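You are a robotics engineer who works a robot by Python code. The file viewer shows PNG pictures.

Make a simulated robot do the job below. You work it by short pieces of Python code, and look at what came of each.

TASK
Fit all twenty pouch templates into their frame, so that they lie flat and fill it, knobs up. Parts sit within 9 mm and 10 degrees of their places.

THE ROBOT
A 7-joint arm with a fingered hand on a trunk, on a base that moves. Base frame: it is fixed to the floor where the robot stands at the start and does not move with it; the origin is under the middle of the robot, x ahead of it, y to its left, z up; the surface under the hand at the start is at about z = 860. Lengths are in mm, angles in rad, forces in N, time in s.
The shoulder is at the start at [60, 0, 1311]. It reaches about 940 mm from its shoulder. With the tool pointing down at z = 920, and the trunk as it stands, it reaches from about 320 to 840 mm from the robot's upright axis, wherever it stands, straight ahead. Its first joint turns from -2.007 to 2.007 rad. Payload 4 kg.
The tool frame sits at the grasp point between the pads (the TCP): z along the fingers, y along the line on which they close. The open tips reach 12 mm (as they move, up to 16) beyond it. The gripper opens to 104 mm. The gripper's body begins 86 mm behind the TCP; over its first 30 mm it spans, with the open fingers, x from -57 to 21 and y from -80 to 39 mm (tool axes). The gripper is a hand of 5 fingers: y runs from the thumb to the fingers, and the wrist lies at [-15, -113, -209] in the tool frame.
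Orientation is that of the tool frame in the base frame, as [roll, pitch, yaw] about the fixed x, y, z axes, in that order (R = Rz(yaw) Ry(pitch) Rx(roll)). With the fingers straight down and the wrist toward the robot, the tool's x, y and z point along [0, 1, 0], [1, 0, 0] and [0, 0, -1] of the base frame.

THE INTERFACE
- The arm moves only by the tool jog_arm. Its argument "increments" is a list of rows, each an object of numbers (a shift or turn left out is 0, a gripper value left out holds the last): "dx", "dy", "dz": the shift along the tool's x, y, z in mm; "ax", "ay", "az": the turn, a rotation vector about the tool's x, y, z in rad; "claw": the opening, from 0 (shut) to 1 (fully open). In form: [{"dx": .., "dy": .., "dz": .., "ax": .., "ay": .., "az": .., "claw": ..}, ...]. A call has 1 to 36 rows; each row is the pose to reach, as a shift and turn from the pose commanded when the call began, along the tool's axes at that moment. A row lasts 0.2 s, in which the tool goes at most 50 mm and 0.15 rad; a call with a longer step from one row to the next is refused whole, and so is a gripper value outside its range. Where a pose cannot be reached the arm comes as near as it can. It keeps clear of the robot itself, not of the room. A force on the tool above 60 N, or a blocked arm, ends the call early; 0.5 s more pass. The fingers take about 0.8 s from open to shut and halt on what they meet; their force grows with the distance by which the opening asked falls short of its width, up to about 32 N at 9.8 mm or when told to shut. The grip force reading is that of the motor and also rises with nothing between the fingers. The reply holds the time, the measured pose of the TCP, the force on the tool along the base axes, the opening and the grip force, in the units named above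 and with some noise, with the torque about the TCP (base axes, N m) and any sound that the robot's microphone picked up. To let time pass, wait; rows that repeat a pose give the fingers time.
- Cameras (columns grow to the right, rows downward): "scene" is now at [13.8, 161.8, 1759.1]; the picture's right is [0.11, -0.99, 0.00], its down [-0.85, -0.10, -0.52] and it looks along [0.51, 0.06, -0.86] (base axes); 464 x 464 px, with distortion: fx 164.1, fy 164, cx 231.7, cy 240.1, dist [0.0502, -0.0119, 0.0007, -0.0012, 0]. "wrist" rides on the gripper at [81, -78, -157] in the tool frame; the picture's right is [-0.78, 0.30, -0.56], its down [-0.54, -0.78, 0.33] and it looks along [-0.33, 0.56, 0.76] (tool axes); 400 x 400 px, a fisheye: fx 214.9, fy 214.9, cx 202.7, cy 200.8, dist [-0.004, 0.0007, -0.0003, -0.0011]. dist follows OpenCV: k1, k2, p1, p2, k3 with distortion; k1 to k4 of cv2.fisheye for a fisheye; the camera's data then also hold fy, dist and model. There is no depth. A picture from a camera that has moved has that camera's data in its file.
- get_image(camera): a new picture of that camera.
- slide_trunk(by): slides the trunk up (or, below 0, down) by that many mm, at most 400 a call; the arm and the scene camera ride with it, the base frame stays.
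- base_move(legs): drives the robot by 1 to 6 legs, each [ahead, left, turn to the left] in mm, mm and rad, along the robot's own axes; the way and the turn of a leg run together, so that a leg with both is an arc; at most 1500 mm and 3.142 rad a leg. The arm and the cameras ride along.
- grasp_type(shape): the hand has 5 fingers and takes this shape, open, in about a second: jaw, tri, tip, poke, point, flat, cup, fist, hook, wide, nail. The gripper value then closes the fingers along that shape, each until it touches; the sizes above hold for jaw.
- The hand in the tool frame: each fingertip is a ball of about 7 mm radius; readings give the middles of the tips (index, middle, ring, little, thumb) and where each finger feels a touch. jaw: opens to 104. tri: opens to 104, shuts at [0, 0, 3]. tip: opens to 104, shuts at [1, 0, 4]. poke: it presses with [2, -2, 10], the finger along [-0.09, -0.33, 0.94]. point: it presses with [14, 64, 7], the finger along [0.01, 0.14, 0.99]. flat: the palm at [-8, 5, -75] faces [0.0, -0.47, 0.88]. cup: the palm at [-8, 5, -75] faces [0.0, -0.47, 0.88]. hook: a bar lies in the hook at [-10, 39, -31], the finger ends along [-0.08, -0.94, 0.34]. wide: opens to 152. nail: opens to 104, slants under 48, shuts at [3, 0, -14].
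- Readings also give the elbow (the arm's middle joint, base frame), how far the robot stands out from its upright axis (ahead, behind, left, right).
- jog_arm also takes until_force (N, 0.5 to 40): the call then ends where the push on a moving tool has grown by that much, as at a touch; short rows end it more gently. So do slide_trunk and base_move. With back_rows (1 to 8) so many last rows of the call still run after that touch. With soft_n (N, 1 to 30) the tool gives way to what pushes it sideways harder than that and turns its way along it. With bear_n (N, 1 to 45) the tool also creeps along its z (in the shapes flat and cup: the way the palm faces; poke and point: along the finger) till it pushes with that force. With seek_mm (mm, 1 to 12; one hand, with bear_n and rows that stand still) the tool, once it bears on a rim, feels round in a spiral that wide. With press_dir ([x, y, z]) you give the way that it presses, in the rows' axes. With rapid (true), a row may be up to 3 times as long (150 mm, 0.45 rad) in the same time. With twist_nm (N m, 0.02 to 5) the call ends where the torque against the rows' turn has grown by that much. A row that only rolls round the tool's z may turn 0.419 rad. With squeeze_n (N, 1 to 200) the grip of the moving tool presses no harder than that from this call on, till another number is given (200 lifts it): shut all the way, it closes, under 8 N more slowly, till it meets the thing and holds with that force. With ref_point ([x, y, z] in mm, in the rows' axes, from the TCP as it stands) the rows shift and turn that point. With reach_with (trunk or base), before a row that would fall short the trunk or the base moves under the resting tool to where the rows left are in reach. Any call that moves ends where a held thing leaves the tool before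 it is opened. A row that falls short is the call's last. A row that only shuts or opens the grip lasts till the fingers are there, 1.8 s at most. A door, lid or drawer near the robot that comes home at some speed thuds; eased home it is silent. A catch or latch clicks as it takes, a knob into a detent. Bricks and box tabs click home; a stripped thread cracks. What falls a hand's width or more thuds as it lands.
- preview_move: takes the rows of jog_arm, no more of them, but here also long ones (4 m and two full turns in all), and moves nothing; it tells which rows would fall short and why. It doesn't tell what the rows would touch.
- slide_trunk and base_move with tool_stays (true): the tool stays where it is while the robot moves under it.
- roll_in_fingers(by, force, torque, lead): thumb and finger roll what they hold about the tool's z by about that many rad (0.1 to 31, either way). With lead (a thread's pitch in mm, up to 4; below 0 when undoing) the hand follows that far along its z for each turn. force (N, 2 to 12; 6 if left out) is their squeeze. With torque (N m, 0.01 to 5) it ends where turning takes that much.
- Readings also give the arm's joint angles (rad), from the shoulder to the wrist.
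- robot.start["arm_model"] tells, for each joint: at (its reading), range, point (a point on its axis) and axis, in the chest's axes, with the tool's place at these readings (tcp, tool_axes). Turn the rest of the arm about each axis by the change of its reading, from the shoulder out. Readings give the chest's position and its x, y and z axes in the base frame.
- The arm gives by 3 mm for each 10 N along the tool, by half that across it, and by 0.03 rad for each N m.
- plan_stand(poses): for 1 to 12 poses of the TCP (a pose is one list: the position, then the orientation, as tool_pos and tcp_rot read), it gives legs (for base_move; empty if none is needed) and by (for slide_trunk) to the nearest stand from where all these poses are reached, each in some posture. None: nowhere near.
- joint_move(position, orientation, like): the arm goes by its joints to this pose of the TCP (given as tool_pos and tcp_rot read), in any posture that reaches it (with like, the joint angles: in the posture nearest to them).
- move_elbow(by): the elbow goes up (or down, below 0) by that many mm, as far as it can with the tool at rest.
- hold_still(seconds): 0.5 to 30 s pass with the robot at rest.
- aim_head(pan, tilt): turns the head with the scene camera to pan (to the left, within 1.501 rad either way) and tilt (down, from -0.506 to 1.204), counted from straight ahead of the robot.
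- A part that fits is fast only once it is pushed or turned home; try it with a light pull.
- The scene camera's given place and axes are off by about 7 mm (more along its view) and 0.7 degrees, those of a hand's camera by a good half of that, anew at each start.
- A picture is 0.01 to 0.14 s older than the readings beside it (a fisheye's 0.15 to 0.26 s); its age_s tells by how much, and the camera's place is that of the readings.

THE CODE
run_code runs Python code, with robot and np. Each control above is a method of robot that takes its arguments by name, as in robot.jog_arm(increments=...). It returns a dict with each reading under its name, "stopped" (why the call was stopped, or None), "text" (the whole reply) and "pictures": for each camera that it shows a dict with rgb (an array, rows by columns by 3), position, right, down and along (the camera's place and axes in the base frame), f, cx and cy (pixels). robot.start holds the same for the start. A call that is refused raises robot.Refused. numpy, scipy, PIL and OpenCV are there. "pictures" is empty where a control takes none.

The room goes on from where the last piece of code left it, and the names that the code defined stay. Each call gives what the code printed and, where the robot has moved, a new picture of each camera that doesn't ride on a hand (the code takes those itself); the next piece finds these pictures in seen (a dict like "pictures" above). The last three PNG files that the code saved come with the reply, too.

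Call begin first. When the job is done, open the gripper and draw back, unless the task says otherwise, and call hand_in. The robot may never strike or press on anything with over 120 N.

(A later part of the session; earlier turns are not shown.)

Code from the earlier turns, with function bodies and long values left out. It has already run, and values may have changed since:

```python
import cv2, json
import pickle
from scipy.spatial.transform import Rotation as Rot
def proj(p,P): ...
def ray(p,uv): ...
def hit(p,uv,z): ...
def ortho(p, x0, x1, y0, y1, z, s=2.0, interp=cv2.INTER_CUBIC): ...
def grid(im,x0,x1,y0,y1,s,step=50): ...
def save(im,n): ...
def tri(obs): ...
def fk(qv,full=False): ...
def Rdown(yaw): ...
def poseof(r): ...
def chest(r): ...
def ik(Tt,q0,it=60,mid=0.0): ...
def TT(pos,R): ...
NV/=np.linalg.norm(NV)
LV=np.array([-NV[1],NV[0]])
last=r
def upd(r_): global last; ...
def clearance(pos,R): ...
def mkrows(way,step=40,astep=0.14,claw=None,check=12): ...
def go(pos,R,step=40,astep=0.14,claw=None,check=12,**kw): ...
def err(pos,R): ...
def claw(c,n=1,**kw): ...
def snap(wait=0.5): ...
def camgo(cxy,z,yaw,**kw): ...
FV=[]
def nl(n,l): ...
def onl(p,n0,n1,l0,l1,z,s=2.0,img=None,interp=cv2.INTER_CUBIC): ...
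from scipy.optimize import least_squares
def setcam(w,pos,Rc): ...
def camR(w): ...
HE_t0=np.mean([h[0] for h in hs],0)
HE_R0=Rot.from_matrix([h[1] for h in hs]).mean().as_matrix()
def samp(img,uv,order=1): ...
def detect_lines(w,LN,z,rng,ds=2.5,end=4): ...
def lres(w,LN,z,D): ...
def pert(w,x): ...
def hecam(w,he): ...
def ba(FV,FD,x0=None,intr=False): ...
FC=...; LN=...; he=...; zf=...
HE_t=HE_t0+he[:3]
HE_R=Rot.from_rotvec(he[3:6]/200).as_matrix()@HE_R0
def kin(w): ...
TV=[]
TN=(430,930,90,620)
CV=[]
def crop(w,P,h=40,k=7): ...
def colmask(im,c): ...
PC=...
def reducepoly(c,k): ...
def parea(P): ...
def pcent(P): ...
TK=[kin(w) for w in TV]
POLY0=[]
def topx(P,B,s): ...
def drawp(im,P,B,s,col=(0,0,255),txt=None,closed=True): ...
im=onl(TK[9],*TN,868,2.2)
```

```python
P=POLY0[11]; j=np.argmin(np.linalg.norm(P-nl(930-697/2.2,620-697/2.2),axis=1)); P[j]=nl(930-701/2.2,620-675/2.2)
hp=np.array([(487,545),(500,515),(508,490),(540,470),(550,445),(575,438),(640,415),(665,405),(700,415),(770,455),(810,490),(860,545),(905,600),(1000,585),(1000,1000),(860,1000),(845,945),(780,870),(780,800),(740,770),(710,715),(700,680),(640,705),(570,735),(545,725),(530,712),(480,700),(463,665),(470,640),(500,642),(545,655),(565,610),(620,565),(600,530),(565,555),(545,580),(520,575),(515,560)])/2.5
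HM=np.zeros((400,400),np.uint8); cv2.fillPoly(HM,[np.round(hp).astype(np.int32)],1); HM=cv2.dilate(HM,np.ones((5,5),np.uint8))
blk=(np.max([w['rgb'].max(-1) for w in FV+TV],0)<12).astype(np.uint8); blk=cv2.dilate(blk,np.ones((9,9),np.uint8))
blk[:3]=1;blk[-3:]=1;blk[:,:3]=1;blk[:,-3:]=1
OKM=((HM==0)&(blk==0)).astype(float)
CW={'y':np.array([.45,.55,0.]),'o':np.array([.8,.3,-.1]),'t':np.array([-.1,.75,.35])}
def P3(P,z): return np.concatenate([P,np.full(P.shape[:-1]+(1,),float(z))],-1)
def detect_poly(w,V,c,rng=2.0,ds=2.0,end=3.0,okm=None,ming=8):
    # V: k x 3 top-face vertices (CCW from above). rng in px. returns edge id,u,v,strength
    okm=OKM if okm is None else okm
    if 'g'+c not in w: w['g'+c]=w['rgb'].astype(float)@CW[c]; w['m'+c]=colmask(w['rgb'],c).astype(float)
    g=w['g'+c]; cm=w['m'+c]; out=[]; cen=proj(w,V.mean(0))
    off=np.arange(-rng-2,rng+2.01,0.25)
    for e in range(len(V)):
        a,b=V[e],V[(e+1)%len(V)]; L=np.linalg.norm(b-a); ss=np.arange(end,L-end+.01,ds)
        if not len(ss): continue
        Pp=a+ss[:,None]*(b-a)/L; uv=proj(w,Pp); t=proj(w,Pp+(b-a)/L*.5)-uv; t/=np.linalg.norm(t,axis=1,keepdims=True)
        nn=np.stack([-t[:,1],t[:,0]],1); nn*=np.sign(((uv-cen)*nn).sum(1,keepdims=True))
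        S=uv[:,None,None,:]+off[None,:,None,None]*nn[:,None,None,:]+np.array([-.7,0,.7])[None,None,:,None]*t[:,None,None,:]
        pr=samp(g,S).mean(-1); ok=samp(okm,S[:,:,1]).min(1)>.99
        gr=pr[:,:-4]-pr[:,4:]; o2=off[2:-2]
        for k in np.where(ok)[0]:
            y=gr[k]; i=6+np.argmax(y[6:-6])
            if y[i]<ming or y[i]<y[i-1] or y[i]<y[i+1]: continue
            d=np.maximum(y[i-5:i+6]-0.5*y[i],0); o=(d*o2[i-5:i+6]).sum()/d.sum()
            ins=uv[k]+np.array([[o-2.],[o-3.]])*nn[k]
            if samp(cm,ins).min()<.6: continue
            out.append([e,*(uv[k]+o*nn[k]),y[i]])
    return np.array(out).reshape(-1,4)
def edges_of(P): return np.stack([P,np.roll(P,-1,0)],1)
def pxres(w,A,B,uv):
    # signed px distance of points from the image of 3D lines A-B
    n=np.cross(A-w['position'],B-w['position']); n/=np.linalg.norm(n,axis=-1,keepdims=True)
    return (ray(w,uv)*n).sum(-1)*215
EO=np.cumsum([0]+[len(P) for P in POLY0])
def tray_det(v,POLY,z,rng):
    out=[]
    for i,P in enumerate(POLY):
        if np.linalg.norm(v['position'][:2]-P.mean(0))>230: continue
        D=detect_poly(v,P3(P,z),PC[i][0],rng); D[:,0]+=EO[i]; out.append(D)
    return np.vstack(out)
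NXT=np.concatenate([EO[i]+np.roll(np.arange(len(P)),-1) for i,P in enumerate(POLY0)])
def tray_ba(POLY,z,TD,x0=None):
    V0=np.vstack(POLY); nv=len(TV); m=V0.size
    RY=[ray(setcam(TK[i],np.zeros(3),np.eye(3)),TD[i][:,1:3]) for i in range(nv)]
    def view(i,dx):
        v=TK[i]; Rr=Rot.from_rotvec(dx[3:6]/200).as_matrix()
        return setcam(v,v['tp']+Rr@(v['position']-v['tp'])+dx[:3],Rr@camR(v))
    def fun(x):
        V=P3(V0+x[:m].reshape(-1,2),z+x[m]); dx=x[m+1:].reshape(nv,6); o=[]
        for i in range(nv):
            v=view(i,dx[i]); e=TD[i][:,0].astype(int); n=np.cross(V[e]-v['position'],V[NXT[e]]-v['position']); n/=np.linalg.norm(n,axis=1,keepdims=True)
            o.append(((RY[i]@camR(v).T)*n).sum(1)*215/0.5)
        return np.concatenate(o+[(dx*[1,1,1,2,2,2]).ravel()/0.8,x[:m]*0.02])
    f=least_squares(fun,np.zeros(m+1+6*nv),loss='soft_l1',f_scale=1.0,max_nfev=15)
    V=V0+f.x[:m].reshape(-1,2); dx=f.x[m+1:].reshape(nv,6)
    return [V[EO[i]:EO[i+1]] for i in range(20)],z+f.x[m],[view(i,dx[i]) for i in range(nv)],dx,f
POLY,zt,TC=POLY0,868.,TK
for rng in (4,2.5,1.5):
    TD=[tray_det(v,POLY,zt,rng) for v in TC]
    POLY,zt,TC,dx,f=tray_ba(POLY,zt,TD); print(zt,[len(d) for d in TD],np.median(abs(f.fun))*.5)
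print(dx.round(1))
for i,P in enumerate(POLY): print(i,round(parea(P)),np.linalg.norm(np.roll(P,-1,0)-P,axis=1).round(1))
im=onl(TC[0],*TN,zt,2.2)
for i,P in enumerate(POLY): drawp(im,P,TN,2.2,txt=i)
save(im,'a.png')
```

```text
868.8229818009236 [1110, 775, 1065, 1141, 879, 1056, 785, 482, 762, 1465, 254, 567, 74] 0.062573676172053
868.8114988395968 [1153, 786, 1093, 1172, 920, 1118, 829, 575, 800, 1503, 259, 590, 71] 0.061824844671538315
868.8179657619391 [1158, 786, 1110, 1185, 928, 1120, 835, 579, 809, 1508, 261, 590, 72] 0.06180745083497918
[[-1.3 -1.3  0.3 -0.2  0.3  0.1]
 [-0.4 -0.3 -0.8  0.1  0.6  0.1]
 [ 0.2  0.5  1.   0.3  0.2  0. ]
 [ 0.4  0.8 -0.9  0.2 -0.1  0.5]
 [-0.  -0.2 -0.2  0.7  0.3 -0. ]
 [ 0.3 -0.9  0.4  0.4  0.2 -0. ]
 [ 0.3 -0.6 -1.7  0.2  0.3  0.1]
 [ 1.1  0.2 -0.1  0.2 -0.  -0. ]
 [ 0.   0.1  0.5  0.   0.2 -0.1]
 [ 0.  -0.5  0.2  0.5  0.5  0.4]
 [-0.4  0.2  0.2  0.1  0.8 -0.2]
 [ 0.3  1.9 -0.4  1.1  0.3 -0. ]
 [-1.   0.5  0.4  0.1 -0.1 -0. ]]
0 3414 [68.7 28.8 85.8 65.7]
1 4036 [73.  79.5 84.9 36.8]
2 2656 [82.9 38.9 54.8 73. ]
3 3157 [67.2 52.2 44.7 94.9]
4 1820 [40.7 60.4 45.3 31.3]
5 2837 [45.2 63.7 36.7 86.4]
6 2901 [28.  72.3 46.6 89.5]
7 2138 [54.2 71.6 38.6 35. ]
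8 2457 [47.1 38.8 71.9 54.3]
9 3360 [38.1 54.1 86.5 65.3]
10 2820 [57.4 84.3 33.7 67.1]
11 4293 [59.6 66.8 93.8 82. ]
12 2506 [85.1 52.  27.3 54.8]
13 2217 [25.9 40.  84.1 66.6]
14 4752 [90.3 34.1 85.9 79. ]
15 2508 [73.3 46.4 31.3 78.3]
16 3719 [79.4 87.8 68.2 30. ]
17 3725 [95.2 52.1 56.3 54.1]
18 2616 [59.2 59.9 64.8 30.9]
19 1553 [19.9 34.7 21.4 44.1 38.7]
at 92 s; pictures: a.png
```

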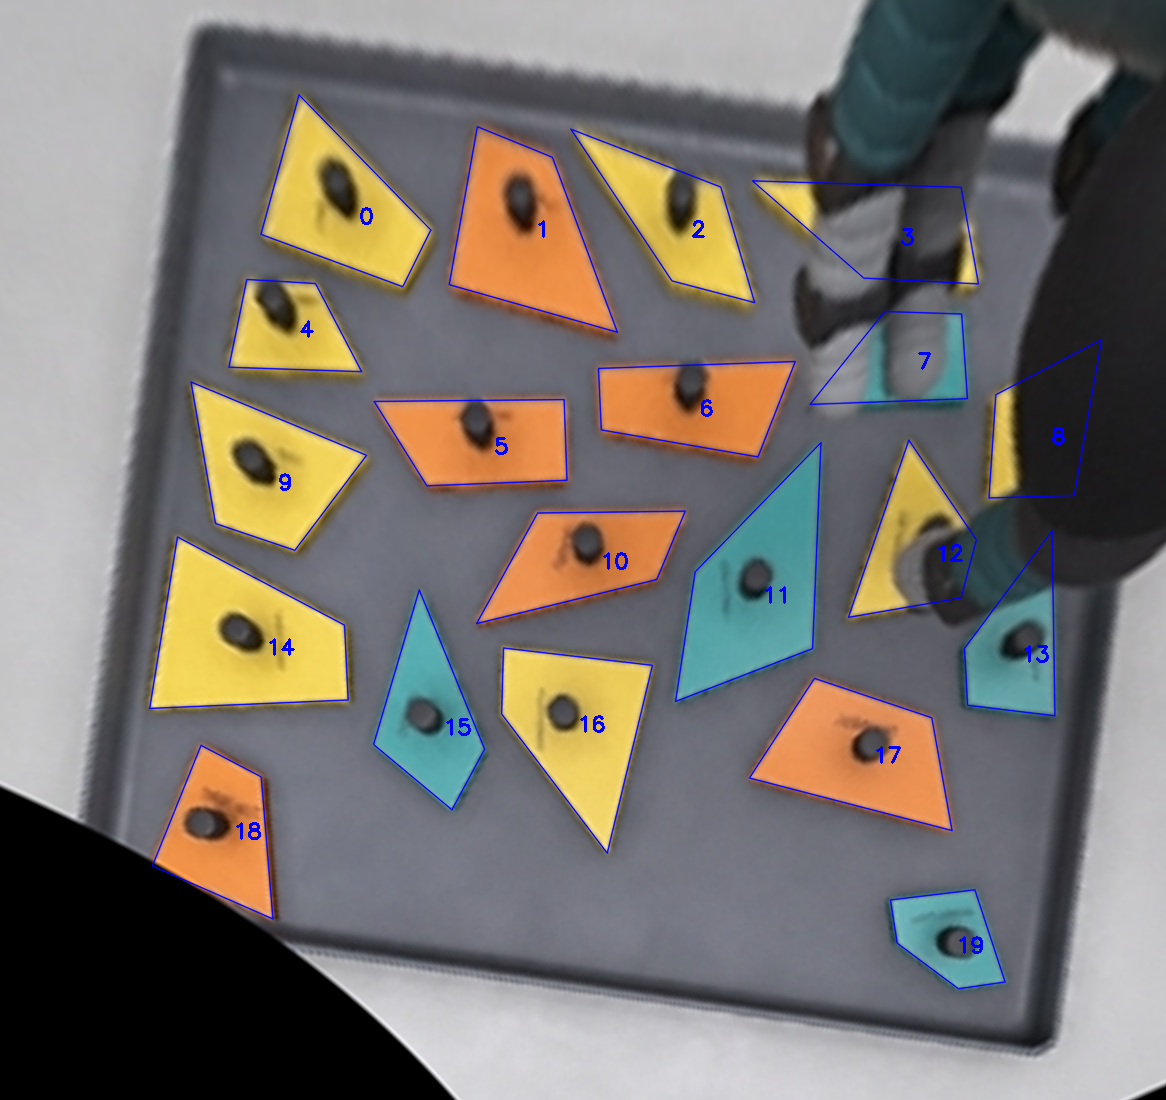

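```python
FN=(465,745,-350,20)
ims=[grid(onl(FC[i],*FN,zf,3.4),*FN,3.4,20) for i in (2,5)]
save(ims[0],'a.png'); save(ims[1],'b.png')
print([ (np.round(v['position'][:2]@NV),np.round(v['position'][:2]@LV),np.round(v['position'][2])) for v in FC])
print(np.stack([LN@NV,LN@LV],-1).round(1).reshape(19,4))
```

```text
[(np.float64(559.0), np.float64(-158.0), np.float64(1156.0)), (np.float64(518.0), np.float64(-98.0), np.float64(1097.0)), (np.float64(600.0), np.float64(-117.0), np.float64(1098.0)), (np.float64(596.0), np.float64(-219.0), np.float64(1097.0)), (np.float64(520.0), np.float64(-218.0), np.float64(1099.0)), (np.float64(498.0), np.float64(-199.0), np.float64(1088.0)), (np.float64(496.0), np.float64(-231.0), np.float64(1087.0)), (np.float64(558.0), np.float64(-281.0), np.float64(1117.0)), (np.float64(498.0), np.float64(-119.0), np.float64(1072.0)), (np.float64(499.0), np.float64(-59.0), np.float64(1073.0)), (np.float64(561.0), np.float64(-58.0), np.float64(1087.0)), (np.float64(623.0), np.float64(-99.0), np.float64(1087.0)), (np.float64(640.0), np.float64(-199.0), np.float64(1087.0)), (np.float64(564.0), np.float64(-166.0), np.float64(1178.0)), (np.float64(478.0), np.float64(-157.0), np.float64(1188.0))]
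[[ 665.1  -14.9  657.8 -316.6]
 [ 625.4  -14.7  597.1 -314.6]
 [ 585.7  -14.5  522.9 -316.2]
 [ 707.5  -76.8  666.5 -100. ]
 [ 708.9 -141.7  667.  -134.8]
 [ 704.2 -166.7  662.8 -217.1]
 [ 709.2 -264.3  663.1 -272.5]
 [ 664.6  -89.3  624.7  -53. ]
 [ 666.1 -114.6  617.2 -135.5]
 [ 665.1 -214.3  613.  -195.3]
 [ 661.2 -250.5  602.2 -280.3]
 [ 623.7  -61.1  572.5  -85.6]
 [ 618.1 -101.2  556.6 -158.1]
 [ 610.9 -196.8  545.1 -218.1]
 [ 605.7 -231.9  531.  -276.6]
 [ 571.1  -94.4  495.6  -50.6]
 [ 566.  -122.4  496.1 -116.5]
 [ 547.7 -213.   496.3 -149.7]
 [ 541.5 -243.   497.5 -224.2]]
at 92 s; pictures: a.png, b.png
```

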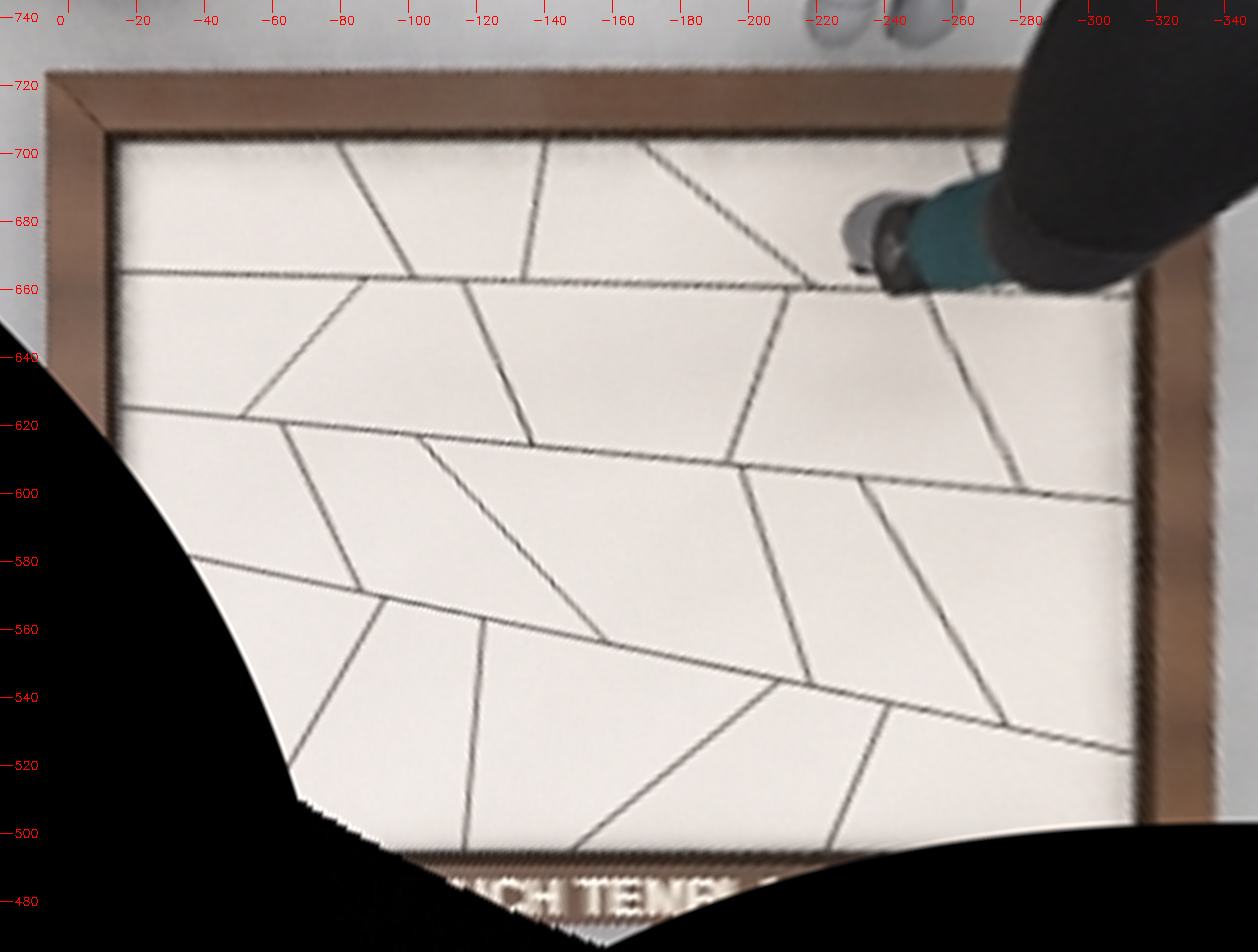

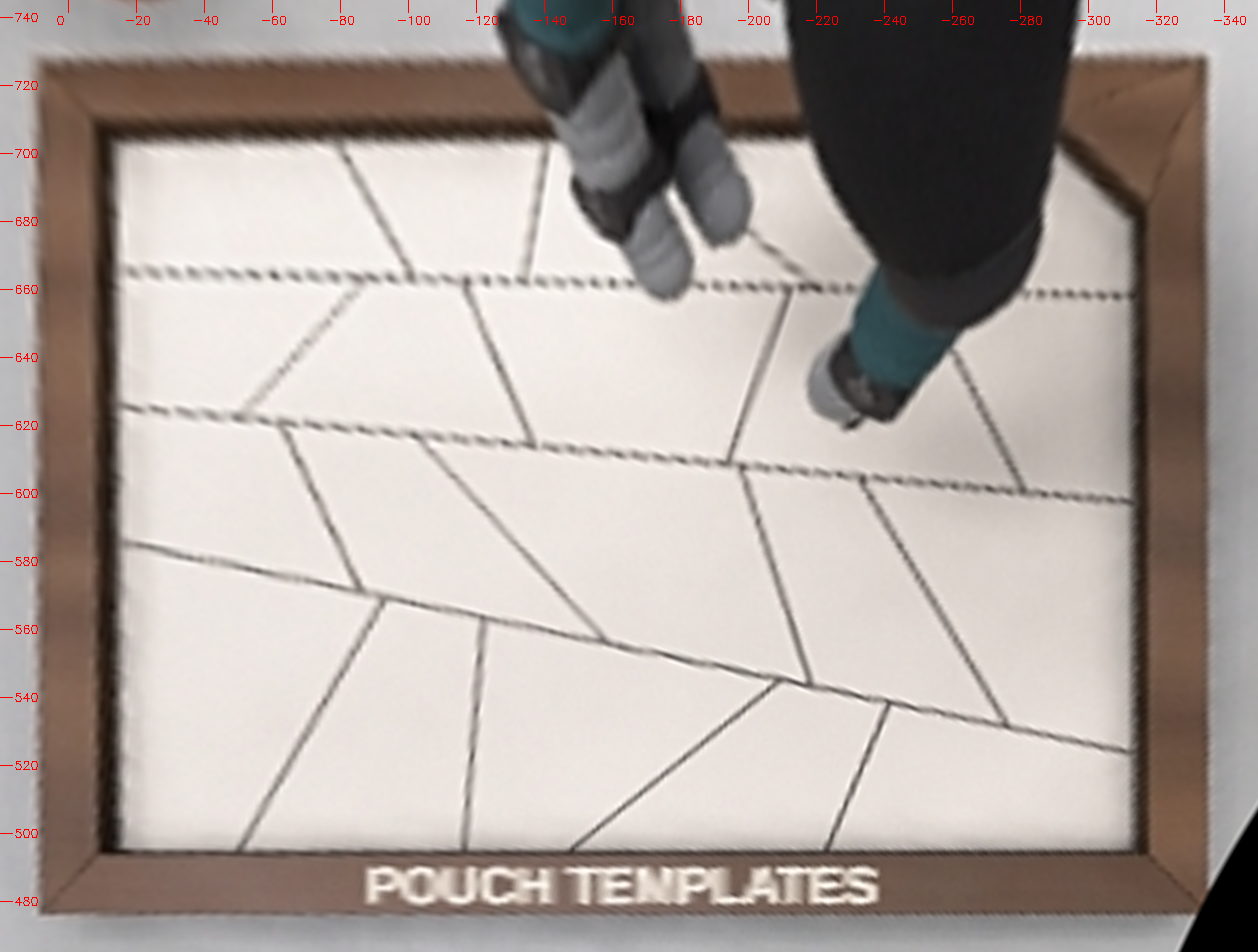

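```python
def gray(w):
    if 'gray' not in w: w['gray']=w['rgb'].astype(float)@np.array([.3,.55,.15])
    return w['gray']
def detect_step(w,a,b,side,rng=2.0,ds=2.5,end=4,ming=12,okm=None,bright=(0,256),dark=(0,256),pad=2):
    # step edge along 3D a-b; bright side toward horizontal direction 'side'
    okm=OKM if okm is None else okm
    g=gray(w); L=np.linalg.norm(b-a); ss=np.arange(end,L-end+.01,ds); off=np.arange(-rng-pad,rng+pad+.01,0.25)
    Pp=a+ss[:,None]*(b-a)/L; uv=proj(w,Pp); t=proj(w,Pp+(b-a)/L*.5)-uv; t/=np.linalg.norm(t,axis=1,keepdims=True)
    nn=np.stack([-t[:,1],t[:,0]],1); nn*=-np.sign(((proj(w,Pp+np.r_[side,0])-uv)*nn).sum(1,keepdims=True))
    S=uv[:,None,None,:]+off[None,:,None,None]*nn[:,None,None,:]+np.array([-.7,0,.7])[None,None,:,None]*t[:,None,None,:]
    pr=samp(g,S).mean(-1); ok=samp(okm,S[:,:,1]).min(1)>.99
    gr=pr[:,:-4]-pr[:,4:]; o2=off[2:-2]; out=[]
    for k in np.where(ok)[0]:
        y=gr[k]; i=6+np.argmax(y[6:-6])
        if y[i]<ming or y[i]<y[i-1] or y[i]<y[i+1]: continue
        if not(bright[0]<=pr[k,i+2-6]<=bright[1] and dark[0]<=pr[k,i+2+6]<=dark[1]): continue
        d=np.maximum(y[i-5:i+6]-0.5*y[i],0); o=(d*o2[i-5:i+6]).sum()/d.sum()
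        out.append(uv[k]+o*nn[k])
    return np.array(out).reshape(-1,2)
def isect(A,B):
    t=np.linalg.solve(np.array([A[1]-A[0],B[0]-B[1]]).T,B[0]-A[0])[0]; return A[0]+t*(A[1]-A[0])
def innorm(E): t=(E[1]-E[0])/np.linalg.norm(E[1]-E[0]); return np.array([-t[1],t[0]])
IN0=np.array([nl(494.5,-14.5),nl(494.5,-314),nl(681,-314),nl(704,-289),nl(704,-14.5)]); OUT0=np.array([nl(476.5,3.5),nl(476.5,-332),nl(722,-332),nl(722,3.5)])
print(parea(IN0))
def fitedge(E,z,sgn,sel,fitz,**kw):
    n_=innorm(E); x=np.zeros(3)
    for rng in (2.5,1.2):
        A=P3(E+x[:2,None]*n_,z+x[2]); obs=[(v,detect_step(v,A[0],A[1],sgn*n_,rng,**kw)) for v in FC if sel((v['position'][:2]-E[0])@n_)]
        obs=[o for o in obs if len(o[1])>4]
        def fun(x):
            A=P3(E+x[:2,None]*n_,z+x[2]); return np.r_[np.concatenate([pxres(v,A[0],A[1],d) for v,d in obs]),x[2]*(0.01 if fitz else 1e3)]
        f=least_squares(fun,x,loss='soft_l1',f_scale=.3); x=f.x
    En=E+x[:2,None]*n_; print(len(obs),np.median(abs(f.fun)).round(2),'z',(z+x[2]).round(2),np.stack([En@NV,En@LV],-1).round(2).ravel()); return En,z+x[2]
print('inner bottom'); IB=[fitedge(E,zf,1,lambda d:d>20,False,bright=(140,256))[0] for E in edges_of(IN0)]
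print('inner bottom free z'); [fitedge(E,zf,1,lambda d:d>20,True,bright=(140,256))[0] for E in edges_of(IN0)]
print('inner top'); IT=[fitedge(E,zf+6,-1,lambda d:d>60,True,ming=6,bright=(40,150)) for E in edges_of(IN0)]
print('outer top'); OT=[fitedge(E,zf+6,-1,lambda d:d>0,True,bright=(120,256)) for E in edges_of(OUT0)]
```

```text
62457.75000000004
inner bottom
10 0.14 z 868.11 [ 494.28  -14.5   494.91 -314.  ]
15 0.18 z 868.11 [ 494.5  -313.1   681.   -312.76]
11 0.08 z 868.11 [ 679.4  -312.53  703.46 -288.51]
15 0.09 z 868.11 [ 703.63 -289.    702.88  -14.5 ]
12 0.22 z 868.11 [704.   -15.25 494.5  -15.46]
inner bottom free z
10 0.12 z 868.86 [ 494.53  -14.5   495.06 -314.  ]
15 0.11 z 869.34 [ 494.5  -312.41  681.   -312.12]
11 0.07 z 868.58 [ 679.15 -312.3   703.23 -288.3 ]
15 0.09 z 868.84 [ 703.22 -289.    702.39  -14.5 ]
12 0.13 z 869.47 [704.   -15.79 494.5  -16.02]
inner top
8 0.09 z 873.85 [ 492.73  -14.5   493.3  -314.  ]
14 0.1 z 874.5 [ 494.5  -314.37  681.   -313.81]
11 0.1 z 874.07 [ 680.26 -313.32  703.98 -288.98]
15 0.09 z 874.28 [ 704.7  -289.    703.74  -14.5 ]
10 0.11 z 874.39 [704.   -13.51 494.5  -14.02]
outer top
13 0.15 z 874.81 [ 476.28    3.5   476.55 -332.  ]
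15 0.11 z 874.35 [ 476.5  -331.61  722.   -331.  ]
15 0.08 z 874.66 [ 721.48 -332.    720.49    3.5 ]
12 0.1 z 874.62 [722.     3.15 476.5    2.82]
at 92 s; pictures: none, as the robot has not moved
```

```python
from scipy.optimize import linear_sum_assignment
ZR=874.4
IW=[(a+b[0])/2 for a,b in zip(IB,IT)]  # near,right,chamfer,far,left
INP=np.array([isect(IW[i-1],IW[i]) for i in range(5)])
H=[IW[3],LN[0],LN[1],LN[2],IW[0]]
SL=[]
for r_ in range(4):
    Vv=[IW[4]]+[LN[3+4*r_+k] for k in range(4)]+[IW[1]]
    for c_ in range(5):
        es=[H[r_+1],Vv[c_+1],H[r_],Vv[c_]]
        if (r_,c_)==(0,4): es.insert(2,IW[2])
        SL.append(np.array([isect(es[i-1],es[i]) for i in range(len(es))]))
def rot2(a): return np.array([[np.cos(a),-np.sin(a)],[np.sin(a),np.cos(a)]])
def fitslot(P,S):
    # returns best (cost,angle,centre,shift,gaps)
    if len(P)!=len(S): return (1e3,)
    best=(1e3,); c=pcent(P); Ns=np.array([innorm(E) for E in edges_of(S)])
    for k in range(len(P)):
        Q=np.roll(P,-k,0)-c; A=Q-Q.mean(0);Bm=S-S.mean(0)
        a0=np.arctan2((A[:,0]*Bm[:,1]-A[:,1]*Bm[:,0]).sum(),(A*Bm).sum())
        def gaps(x):
            W=Q@rot2(x[0]).T+x[1:3]; return np.stack([((W-S)*Ns).sum(1),((np.roll(W,-1,0)-S)*Ns).sum(1)],1)
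        f=least_squares(lambda x:gaps(x).ravel()-x[3],np.r_[a0,pcent(S),1.])
        cost=np.sqrt(np.mean(f.fun**2))+0.5*abs(f.x[3]-1)
        if cost<best[0]: best=(cost,f.x[0],f.x[1:3],k,gaps(f.x))
    return best
FM=[[fitslot(P,S) for S in SL] for P in POLY]
Cm=np.array([[m[0] for m in row] for row in FM]); pi,si=linear_sum_assignment(Cm)
for i,j in zip(pi,si):
    m=FM[i][j]; print(i,'-> slot',divmod(j,5),'cost %.2f next %.2f'%(m[0],np.sort(Cm[i])[1]),'rot %.0f'%np.degrees(m[1]),m[4].round(1).tolist())
im=onl(FC[0],*FN,zf,3.4)
for i,j in zip(pi,si):
    m=FM[i][j]; drawp(im,(POLY[i]-pcent(POLY[i]))@rot2(m[1]).T+m[2],FN,3.4,txt=i)
save(im,'a.png')
```

```text
0 -> slot (np.int64(3), np.int64(1)) cost 0.39 next 6.29 rot 105 [[0.6, 0.7], [0.4, 0.5], [0.5, 0.9], [0.5, 0.4]]
1 -> slot (np.int64(2), np.int64(4)) cost 0.38 next 5.60 rot -170 [[0.4, 0.4], [0.5, 0.7], [0.4, 0.5], [0.7, 0.7]]
2 -> slot (np.int64(2), np.int64(1)) cost 0.38 next 4.63 rot -171 [[0.4, 0.3], [0.3, 0.5], [0.4, 0.3], [0.3, 0.4]]
3 -> slot (np.int64(0), np.int64(3)) cost 0.54 next 5.56 rot 2 [[0.5, 0.6], [0.0, 1.4], [0.9, 0.4], [0.8, 0.7]]
4 -> slot (np.int64(0), np.int64(1)) cost 0.31 next 4.40 rot -178 [[0.6, 0.7], [0.5, 0.4], [0.6, 0.6], [0.4, 0.5]]
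5 -> slot (np.int64(0), np.int64(0)) cost 0.32 next 4.64 rot 178 [[0.8, 0.6], [0.4, 0.7], [0.7, 0.7], [0.6, 0.5]]
6 -> slot (np.int64(3), np.int64(4)) cost 0.23 next 6.20 rot 178 [[0.8, 0.7], [0.5, 0.8], [0.7, 0.8], [0.8, 0.6]]
7 -> slot (np.int64(1), np.int64(0)) cost 0.23 next 4.50 rot 176 [[0.6, 0.6], [0.7, 0.7], [0.7, 0.6], [0.6, 0.8]]
8 -> slot (np.int64(2), np.int64(0)) cost 0.30 next 4.80 rot -92 [[0.5, 0.5], [0.5, 0.7], [0.6, 0.4], [0.6, 0.6]]
9 -> slot (np.int64(1), np.int64(3)) cost 0.32 next 5.13 rot -163 [[0.6, 0.4], [0.4, 0.6], [0.5, 0.4], [0.5, 0.6]]
10 -> slot (np.int64(2), np.int64(3)) cost 0.24 next 4.53 rot 107 [[0.5, 0.6], [0.5, 0.6], [0.5, 0.5], [0.6, 0.6]]
11 -> slot (np.int64(2), np.int64(2)) cost 0.22 next 7.07 rot 87 [[0.6, 0.6], [0.6, 0.7], [0.6, 0.6], [0.7, 0.7]]
12 -> slot (np.int64(1), np.int64(1)) cost 0.29 next 6.21 rot 103 [[0.5, 0.5], [0.5, 0.5], [0.5, 0.5], [0.6, 0.4]]
13 -> slot (np.int64(0), np.int64(2)) cost 0.31 next 5.55 rot -93 [[1.0, 0.6], [0.5, 0.7], [0.9, 1.0], [0.7, 0.6]]
14 -> slot (np.int64(3), np.int64(0)) cost 0.34 next 7.53 rot -92 [[0.8, 1.0], [0.6, 0.5], [0.7, 0.9], [0.6, 0.5]]
15 -> slot (np.int64(3), np.int64(3)) cost 0.14 next 5.30 rot 107 [[0.9, 1.1], [0.8, 0.9], [1.0, 1.1], [0.9, 0.8]]
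16 -> slot (np.int64(3), np.int64(2)) cost 0.35 next 7.33 rot 92 [[0.7, 0.8], [0.4, 0.4], [0.6, 0.8], [0.4, 0.6]]
17 -> slot (np.int64(1), np.int64(2)) cost 0.30 next 5.59 rot -167 [[0.5, 0.5], [0.5, 0.5], [0.5, 0.5], [0.4, 0.5]]
18 -> slot (np.int64(1), np.int64(4)) cost 0.19 next 4.49 rot -158 [[0.7, 0.7], [0.8, 0.9], [0.8, 0.7], [0.8, 0.9]]
19 -> slot (np.int64(0), np.int64(4)) cost 0.13 next 1000.00 rot 172 [[1.0, 1.0], [0.7, 0.9], [1.1, 1.0], [0.9, 0.9], [1.0, 0.9]]
at 92 s; pictures: a.png
```

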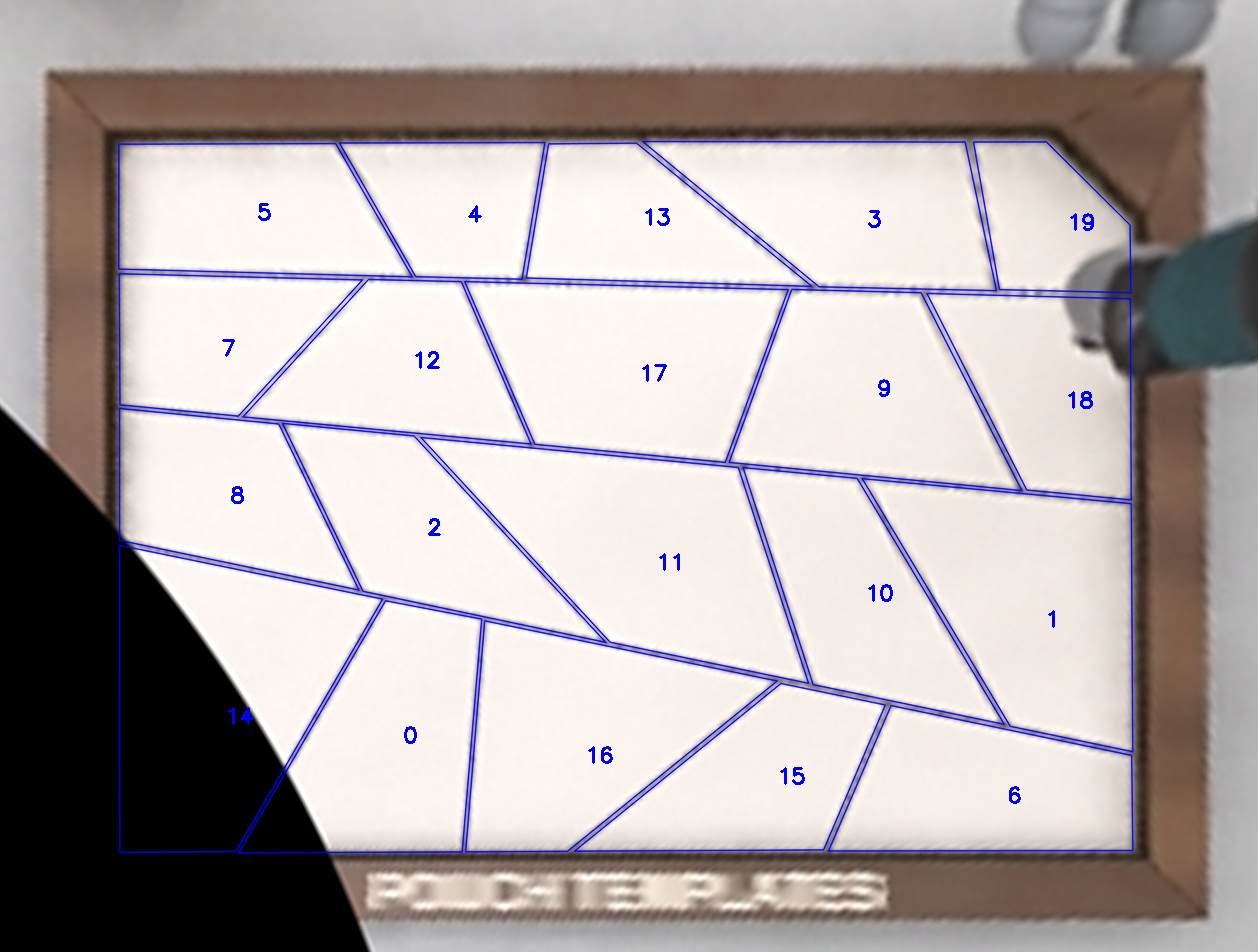

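```python
SLOT={int(i):int(j) for i,j in zip(pi,si)}
def knob_obs(v,k,r,h,z,c,V):
    # radial edge points of knob silhouette against the piece's top face
    g=v['rgb'].astype(float)@CW[c]; cm=colmask(v['rgb'],c).astype(float)
    c0=proj(v,[*k,z+h/2]); th=np.linspace(0,2*np.pi,40,endpoint=False); d=np.stack([np.cos(th),np.sin(th)],1); rr=np.arange(2,18,.25)
    S=c0+rr[None,:,None]*d[:,None,:]; pr=samp(g,S); out=[]
    for a in range(40):
        y=pr[a]; gr=y[4:]-y[:-4]; i=np.argmax(gr)
        if i<5 or i>len(gr)-10 or gr[i]<25: continue
        dd=np.maximum(gr[i-5:i+6]-.5*gr[i],0); o=(dd*rr[2:-2][i-5:i+6]).sum()/dd.sum()
        if samp(cm,(c0+(o+2)*d[a])[None])[0]<.6 or samp(OKM,(c0+o*d[a])[None])[0]<.9: continue
        out.append(c0+o*d[a])
    return np.array(out).reshape(-1,2)
def knob_res(v,uv,k,r,h,z):
    A=hit(v,uv,z)[:,:2]-k; B_=hit(v,uv,z+h)[:,:2]-k; d=B_-A; t=np.clip(-(A*d).sum(1)/np.maximum((d*d).sum(1),1e-9),0,1)
    return np.linalg.norm(A+t[:,None]*d,axis=1)-r
KN=[]
for i,P in enumerate(POLY):
    x=np.r_[pcent(P),7,18]
    for _ in range(3):
        obs=[(v,knob_obs(v,x[:2],x[2],x[3],zt,PC[i][0],P)) for v in TC if np.linalg.norm(v['position'][:2]-x[:2])<200]
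        obs=[o for o in obs if len(o[1])>15]
        f=least_squares(lambda x:np.r_[np.concatenate([knob_res(v,uv,x[:2],x[2],x[3],zt) for v,uv in obs]),(x[3]-18)*.05],x,loss='soft_l1',f_scale=.3); x=f.x
    KN.append(x[:2]); print(i,len(obs),(x[:2]-pcent(P)).round(1),(x[:2]-P.mean(0)).round(1),x[2:].round(1),np.median(abs(f.fun)).round(2))
save(np.hstack([crop(TC[10],[*KN[i],878],16,12) for i in (15,16,18)]),'a.png')
```

```text
0 2 [-0. -4.] [1.9 0.4] [ 6.1 14.9] 0.38
1 3 [6.1 2.1] [1.5 0.7] [ 6.1 15.8] 0.63
2 2 [-1.5 -2.8] [ 0.7 -0.3] [ 6.2 17.2] 0.54
3 1 [ 1.7 -3.1] [ 3.4 -1.3] [ 7. 11.] 0.18
4 4 [3.2 1.7] [1.2 0.9] [ 6.3 16.1] 0.52
5 6 [-0.3 -0.8] [0.4 0. ] [ 6.4 17.6] 0.39
6 4 [-0.8  3. ] [0.4 0. ] [ 6.5 17.7] 0.45
7 2 [ 3.9 -1.2] [ 1.4 -0.6] [ 6.4 15.6] 0.42
8 1 [-0.1 -2. ] [ 1.4 -3. ] [ 7.  11.7] 0.16
9 5 [-3.3 -0.3] [0.3 0.3] [ 6.4 17.4] 0.37
10 8 [ 1.8 -2.8] [ 0.4 -0.1] [ 6.4 17.6] 0.47
11 7 [-1.1  2.2] [ 0.5 -0.1] [ 6.4 17.4] 0.41
12 4 [ 0.3 -4.1] [ 0.5 -0.3] [ 6.3 17.4] 0.45
13 3 [-1.7  2. ] [ 1.5 -0.7] [ 6.3 16. ] 0.57
14 5 [ 1.  -5.6] [0.1 0.1] [ 6.4 17.8] 0.41
15 6 [-3.  -2.4] [0.1 0.1] [ 6.6 18.2] 0.26
16 7 [1.1 5.5] [ 0.1 -0.2] [ 6.4 17.7] 0.37
17 6 [ 2.5 -0.7] [ 0.4 -0.2] [ 6.4 17.7] 0.52
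18 3 [3.2 0.4] [-0.   0.1] [ 6.6 17.4] 0.25
19 4 [-1.8  1. ] [ 0.2 -0.1] [ 6.5 17.8] 0.4
at 92 s; pictures: a.png
```

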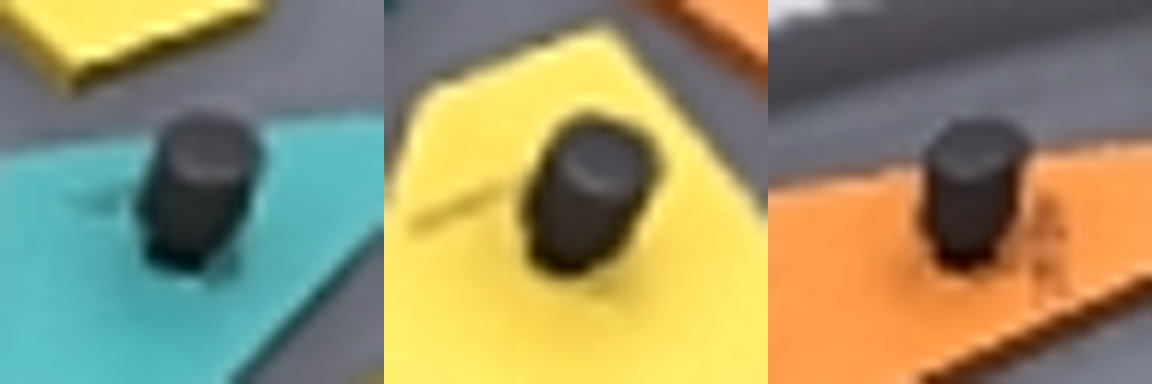

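```python
def inset(S,g):
    E=[e+innorm(e)*g for e in edges_of(S)]; return np.array([isect(E[i-1],E[i]) for i in range(len(E))])
TH=4.0
SH={};NOM={};PP={};COL={i:PC[i][0] for i in range(20)}
for i in range(20):
    Q=inset(SL[SLOT[i]],0.65); NOM[i]=np.r_[Q.mean(0),0.]; SH[i]=Q-Q.mean(0)
    m=FM[i][SLOT[i]]; PP[i]=np.r_[pcent(POLY[i])+rot2(-m[1])@(Q.mean(0)-m[2]),-m[1]]
PLACED={}
def wp(i,ps): return SH[i]@rot2(ps[2]).T+ps[:2]
def wrap(a): return (a+np.pi)%(2*np.pi)-np.pi
def locate(v,i,ps,z,rngs=(5,2.5,1.5),okm=None,bias=0.0):
    x=np.r_[ps,bias]
    for rng in rngs:
        D=detect_poly(v,P3(wp(i,x),z),COL[i],rng,ds=1.5,okm=okm)
        if len(D)<12: return None,dict(n=len(D))
        e=D[:,0].astype(int); Hh=hit(v,D[:,1:3],z)[:,:2]; x0=x.copy()
        def fun(x):
            E=edges_of(wp(i,x)); t=E[:,1]-E[:,0]; t/=np.linalg.norm(t,axis=1,keepdims=True); d=Hh-E[e,0]
            return np.r_[d[:,1]*t[e,0]-d[:,0]*t[e,1]-x[3],(x[:3]-x0[:3])*[.05,.05,1],(x[3]-bias)*2]
        f=least_squares(fun,x,loss='soft_l1',f_scale=.3); x=f.x
    return x[:3],dict(n=np.bincount(e,minlength=len(SH[i])).tolist(),res=round(float(np.median(abs(f.fun[:-4]))),2),bias=round(float(x[3]),2))
def segdist(P,a,b):
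    d=b-a; t=np.clip((P-a)@d/(d@d),0,1); return np.linalg.norm(P-a-t[...,None]*d,axis=-1)
def shoulder(): return (chest(last)@np.array([58.6,-.6,0,1]))[:3]
def tipclear(xy,yaw,others,op=20):
    R=Rdown(yaw); best=99
    for t in ((9.5,op,0),(-9,op,0),(0,-op,0),(0,-op-6,0),(9.5,op+4,0),(-9,op+4,0)):
        p_=xy+(R@np.array(t))[:2]
        for o in others: best=min(best,np.linalg.norm(p_-o)-14)
    return best
def armcost(xy,z,yaw,S):
    R=Rdown(yaw); pos=np.r_[xy,z]; d=np.linalg.norm(pos+R@np.array([-15,-113,-209])-S)
    rel=yaw-np.pi/2-np.arctan2(xy[1]-S[1],xy[0]-S[0])
    return d,np.degrees(rel),clearance(pos,R)
def plan(i,src=None,dst=None,top=1):
    src=PP[i] if src is None else src; dst=NOM[i] if dst is None else dst
    S=shoulder(); out=[]; d0=wrap(dst[2]-src[2])
    oth=[PP[j][:2] for j in PP if j!=i]+[PLACED[j][:2] for j in PLACED if j!=i]
    for d in (d0,d0-np.sign(d0)*2*np.pi):
        for y in np.radians(np.arange(-60,300,5.)):
            a=armcost(src[:2],885,y,S); b=armcost(dst[:2],888,y+d,S)
            if max(a[0],b[0])>690 or max(abs(a[1]),abs(b[1]))>150: continue
            ta=tipclear(src[:2],y,oth,23); tb=tipclear(dst[:2],y+d,oth)
            c=(max(a[0]-630,0)/30)**2+(max(b[0]-620,0)/30)**2+(a[1]/80)**4+(b[1]/70)**4+(max(40-a[2],0)/10)**2+(max(40-b[2],0)/10)**2+(max(6-ta,0)/2)**2+(max(6-tb,0)/2)**2
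            out.append((round(c,2),round(np.degrees(y)),round(np.degrees(y+d)),np.round(a).tolist(),np.round(b).tolist(),round(ta),round(tb)))
    out.sort(); return out[:top]
for i in range(20): print(i,plan(i))
```

```text
0 [(np.float64(14.18), 95, 200, [687.0, -37.0, 71.0], [556.0, 126.0, 175.0], 18, 99)]
1 [(np.float64(2.19), 155, -15, [658.0, 28.0, 62.0], [580.0, -74.0, 172.0], 38, 99)]
2 [(np.float64(3.11), 165, -6, [660.0, 44.0, 67.0], [516.0, -83.0, 46.0], 29, 99)]
3 [(np.float64(0.01), 90, 92, [598.0, -23.0, 80.0], [573.0, 21.0, 140.0], 19, 99)]
4 [(np.float64(9.83), 170, -8, [671.0, 34.0, 116.0], [605.0, -89.0, 17.0], 42, 99)]
5 [(np.float64(5.34), 215, 33, [676.0, 84.0, 139.0], [523.0, -54.0, 28.0], 51, 99)]
6 [(np.float64(0.71), 185, 3, [619.0, 62.0, 146.0], [506.0, -54.0, 206.0], 52, 99)]
7 [(np.float64(4.56), 205, 21, [673.0, 92.0, 66.0], [504.0, -65.0, 38.0], 36, 99)]
8 [(np.float64(0.09), 145, 53, [541.0, 37.0, 68.0], [424.0, -31.0, 113.0], 27, 99)]
9 [(np.float64(0.34), 180, 17, [630.0, 40.0, 192.0], [557.0, -51.0, 101.0], 48, 99)]
10 [(np.float64(3.46), 35, 142, [605.0, -94.0, 218.0], [586.0, 78.0, 200.0], 34, 99)]
11 [(np.float64(1.49), 45, 132, [538.0, -78.0, 217.0], [528.0, 62.0, 151.0], 38, 99)]
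12 [(np.float64(1.38), 40, 143, [532.0, -74.0, 140.0], [544.0, 63.0, 64.0], 32, 99)]
13 [(np.float64(0.05), 145, 52, [451.0, 35.0, 147.0], [531.0, -24.0, 40.0], 21, 99)]
14 [(np.float64(0.0), 160, 68, [547.0, 16.0, 243.0], [364.0, -13.0, 157.0], 42, 99)]
15 [(np.float64(3.77), 235, -18, [604.0, 95.0, 195.0], [512.0, -81.0, 164.0], 28, 99)]
16 [(np.float64(2.44), 50, 142, [530.0, -84.0, 281.0], [498.0, 74.0, 188.0], 26, 99)]
17 [(np.float64(0.87), 185, 18, [471.0, 66.0, 169.0], [531.0, -56.0, 46.0], 50, 99)]
18 [(np.float64(0.1), 190, 32, [528.0, 39.0, 260.0], [564.0, -31.0, 145.0], 67, 99)]
19 [(np.float64(1.69), 200, 12, [424.0, 84.0, 202.0], [630.0, -55.0, 132.0], 66, 99)]
at 92 s; pictures: none, as the robot has not moved
```

```python
def curyaw():
    R=poseof(last)[1]; y=np.arctan2(R[1,0],R[0,0]); return CY+wrap(y-CY)
CY=np.radians(170)
def goy(pos,yaw,step=40,astep=0.14,**kw):
    # straight move with unwrapped yaw
    global CY
    for _ in range(4):
        y0=curyaw(); p0=poseof(last)[0]; pos=np.array(pos,float); n=int(np.ceil(abs(yaw-y0)/1.0+1e-9))
        way=[(p0+(pos-p0)*k/n,Rdown(y0+(yaw-y0)*k/n)) for k in range(1,n+1)]
        rows=mkrows(way,step,astep,kw.pop('claw',None),kw.get('check',10)); m=min(len(rows),36)
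        r_=upd(robot.jog_arm(increments=rows[:36],**{k:v for k,v in kw.items() if k!='check'}))
        CY=y0+(yaw-y0)*m/len(rows); CY=curyaw()
        if len(rows)<=36 or r_['stopped']: break
    return r_
def rel(dp=(0,0,0),dr=(0,0,0),n=1,claw=None,R0=None,**kw):
    R0=poseof(last)[1] if R0 is None else R0
    d=R0.T@np.array(dp,float); a=R0.T@np.array(dr,float); rows=[]
    for k in range(1,n+1):
        t=k/n; row=dict(dx=d[0]*t,dy=d[1]*t,dz=d[2]*t,ax=a[0]*t,ay=a[1]*t,az=a[2]*t); row={k_:float(v) for k_,v in row.items()}
        if claw is not None: row['claw']=float(claw)
        rows.append(row)
    return upd(robot.jog_arm(increments=rows,**kw))
def overlay(v,polys,cen,h=60,k=6):
    u,vv=np.round(proj(v,cen)).astype(int); im=np.pad(v['rgb'],((h,h),(h,h),(0,0)))[vv:vv+2*h,u:u+2*h]
    im=cv2.resize(im,None,fx=k,fy=k,interpolation=cv2.INTER_CUBIC)
    for V,col in polys:
        pts=np.vstack([a+np.linspace(0,1,8)[:,None]*(b-a) for a,b in zip(V,np.roll(V,-1,0))]); uv=(proj(v,pts)-[u-h,vv-h]+.5)*k-.5
        cv2.polylines(im,[np.round(uv*16).astype(np.int32)],True,col,1,cv2.LINE_AA,4)
    return im
i=19; yaw=np.radians(200)
goy([*PP[i][:2],908],yaw); w=snap(); v=kin(w)
ps,info=locate(v,i,PP[i],zt); print(PP[i],ps,info,w['tp'],last['elbow'],last['joint angles'])
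save(overlay(v,[(P3(wp(i,ps),zt),(255,0,0))],[*ps[:2],zt+10]),'a.png')
```

```text
[432.61513789 318.50122859  -2.9990292 ] [433.60309793 318.82915202  -2.99950241] {'n': [10, 10, 20, 11, 16], 'res': 0.11, 'bias': 0.1} [432.  318.6 908.9] [376.1, -71.8, 1277.6] [1.035, 1.669, 1.025, 1.878, -1.182, 0.684, -1.154]
at 94 s; pictures: scene, a.png
```

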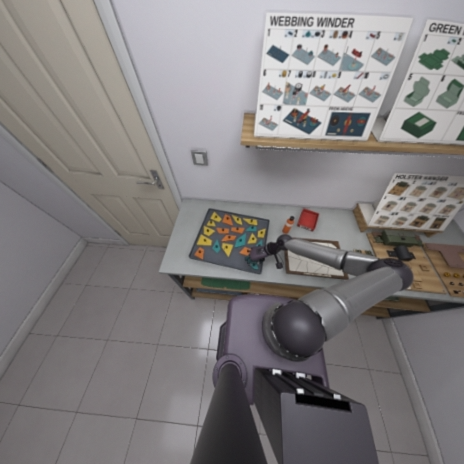

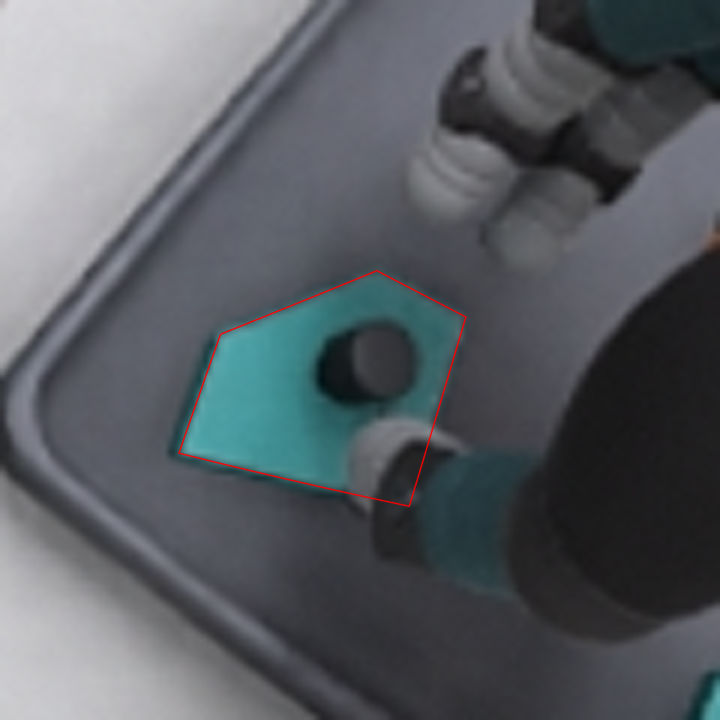

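```python
goy([*nl(530,275),908],yaw); goy([*nl(530,275),888],yaw)
r=rel((0,0,-20),n=20,until_force=2.0); print(r['text'])
w=snap(); print(w['tp'],last['mean force'] if 'mean force' in last else last['force'])
# camera height from the neighbouring pieces
def cam_from_pieces(w,poses,z,okm=None,rngs=(4,1.5)):
    v0=kin(w); x=np.zeros(6)
    def view(x):
        Rr=Rot.from_rotvec(x[3:6]/200).as_matrix(); return setcam(v0,w['tp']+Rr@(v0['position']-w['tp'])+x[:3],Rr@camR(v0))
    for rng in rngs:
        v=view(x); A=[];B_=[];U=[]
        for j,ps in poses.items():
            if np.linalg.norm(v['position'][:2]-ps[:2])>260: continue
            V=P3(wp(j,ps),z); D=detect_poly(v,V,COL[j],rng,okm=okm); e=D[:,0].astype(int); A.append(V[e]);B_.append(np.roll(V,-1,0)[e]);U.append(D[:,1:3])
        A,B_,U=map(np.vstack,(A,B_,U))
        if len(U)<20: return v0,x,len(U)
        f=least_squares(lambda x:np.r_[pxres(view(x),A,B_,U)/.6,x*[1,1,1,2,2,2]],x,loss='soft_l1'); x=f.x
    return view(x),x,len(U)
print(cam_from_pieces(w,PP,zt)[1:])
rel((0,0,25),n=2)
```

```text
STOPPED: stopped in row 15: the force on the tool changed by as much as was asked; the commanded pose now lies on the row's line, as far along as the tool got
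time: 99.3
tool_pos: [436.5, 406.9, 876.5]
tcp_rot: [-3.136, 0.0, -2.79]
force: [0.4, 0.3, -0.2]
moment: [0.0, 0.03, 0.01]
width: 32.2
finger_force: 0.2
shape: tri
fingertips: [[9.2, 22.3, 4.2], [-9.0, 23.1, 3.4], [-25.2, -7.5, -54.6], [-35.7, -8.0, -61.9], [0.1, -24.2, 2.3]]
joint angles: [0.757, 1.721, 1.016, 1.751, -1.251, 0.578, -0.97]
elbow: [431.7, 5.6, 1256.7]
joints allow a turn about the tool's z of: [0.175, -2.793]
trunk travel left (down, up): [-889.0, 101.0]
robot x, y, heading: [66.1, 155.0, 0.271]
stands out: [509.0, 276.0, 276.0, 318.0]
chest position: [68.5, 151.7, 1309.5]
chest axes: [[0.9635, 0.2677, -0.0016], [-0.2677, 0.9635, -0.0001], [0.0015, 0.0005, 1.0]]
head pan, tilt: [0.113, 1.026]
stopped in row 15: the force on the tool changed by as much as was asked; the commanded pose now lies on the row's line, as far along as the tool got
[436.4 407.  876.6] [0.44, 0.04, 0.28]
(array([-1.15286869, -0.33946455,  0.68348858, -0.47170887,  1.71997774,
        0.03626597]), 343)
at 101 s; pictures: scene
```

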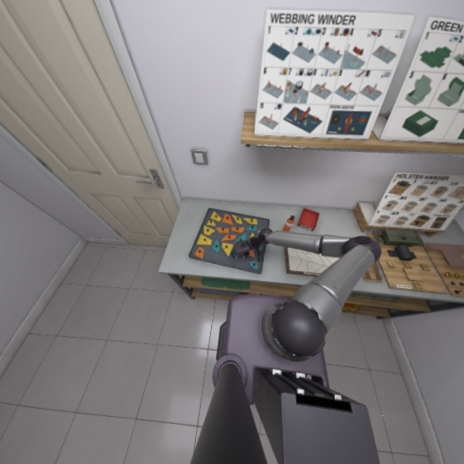

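```python
KOFF=np.array([0.2,1.0,0.])
goy([*PP[i][:2],906],yaw); w=snap(); v,x,n_=cam_from_pieces(w,PP,zt); print(x.round(1),n_)
ps,info=locate(v,i,PP[i],zt); print(ps,info)
def tcp_of(v): 
    R=camR(v)@HE_R.T; return v['position']-R@HE_t,R
tp,tR=tcp_of(v); tgt=np.r_[ps[:2],884.5]-Rdown(yaw)@KOFF
dr=Rot.from_matrix(Rdown(yaw)@tR.T).as_rotvec(); print(tgt-tp,dr)
rel(tgt-tp,dr,n=3); w1=snap(); print(w1['tp'],last['force'])
r=claw(0,1,squeeze_n=10); print(r['text'])
w2=snap()
save(np.hstack([overlay(kin(w_),[(P3(wp(i,ps),zt),(255,0,0))],[*ps[:2],zt+10],50,6) for w_ in (w1,w2)]),'a.png')
```

```text
[-1.1 -0.4 -0.  -0.   0.4  0.2] 142
[432.56999831 318.51820997  -2.9983779 ] {'n': [11, 10, 20, 11, 17], 'res': 0.11, 'bias': 0.13}
[  0.49075149  -1.21802912 -22.59369086] [-0.00374947 -0.00444075 -0.00475261]
[432.9 318.4 884. ] [-0.4, -0.8, -0.6]
time: 106.6
tool_pos: [432.9, 318.4, 884.0]
tcp_rot: [-3.138, -0.001, -2.799]
force: [0.0, 0.4, 0.1]
mean force: [0.09, -0.02, 0.23]
moment: [-0.03, -0.02, -0.04]
width: 7.1
finger_force: 10.1
shape: tri
fingertips: [[7.7, 7.9, 3.8], [-9.3, 6.8, 4.4], [-24.8, -6.5, -61.9], [-36.6, -7.3, -67.7], [-0.3, -13.2, 2.4]]
touch: [[5.4, 4.1, 4.3], [-5.6, 2.8, 3.6], -, -, [0.0, -7.1, 2.6]]
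joint angles: [1.016, 1.684, 0.99, 1.85, -1.187, 0.653, -1.166]
elbow: [379.4, -70.0, 1265.6]
joints allow a turn about the tool's z of: [0.349, -2.793]
trunk travel left (down, up): [-889.0, 101.0]
robot x, y, heading: [66.1, 155.0, 0.271]
stands out: [481.0, 276.0, 276.0, 375.0]
chest position: [68.1, 151.4, 1306.3]
chest axes: [[0.9635, 0.2677, -0.0013], [-0.2677, 0.9635, 0.0002], [0.0013, 0.0001, 1.0]]
head pan, tilt: [0.113, 1.026]
at 107 s; pictures: scene, a.png
```

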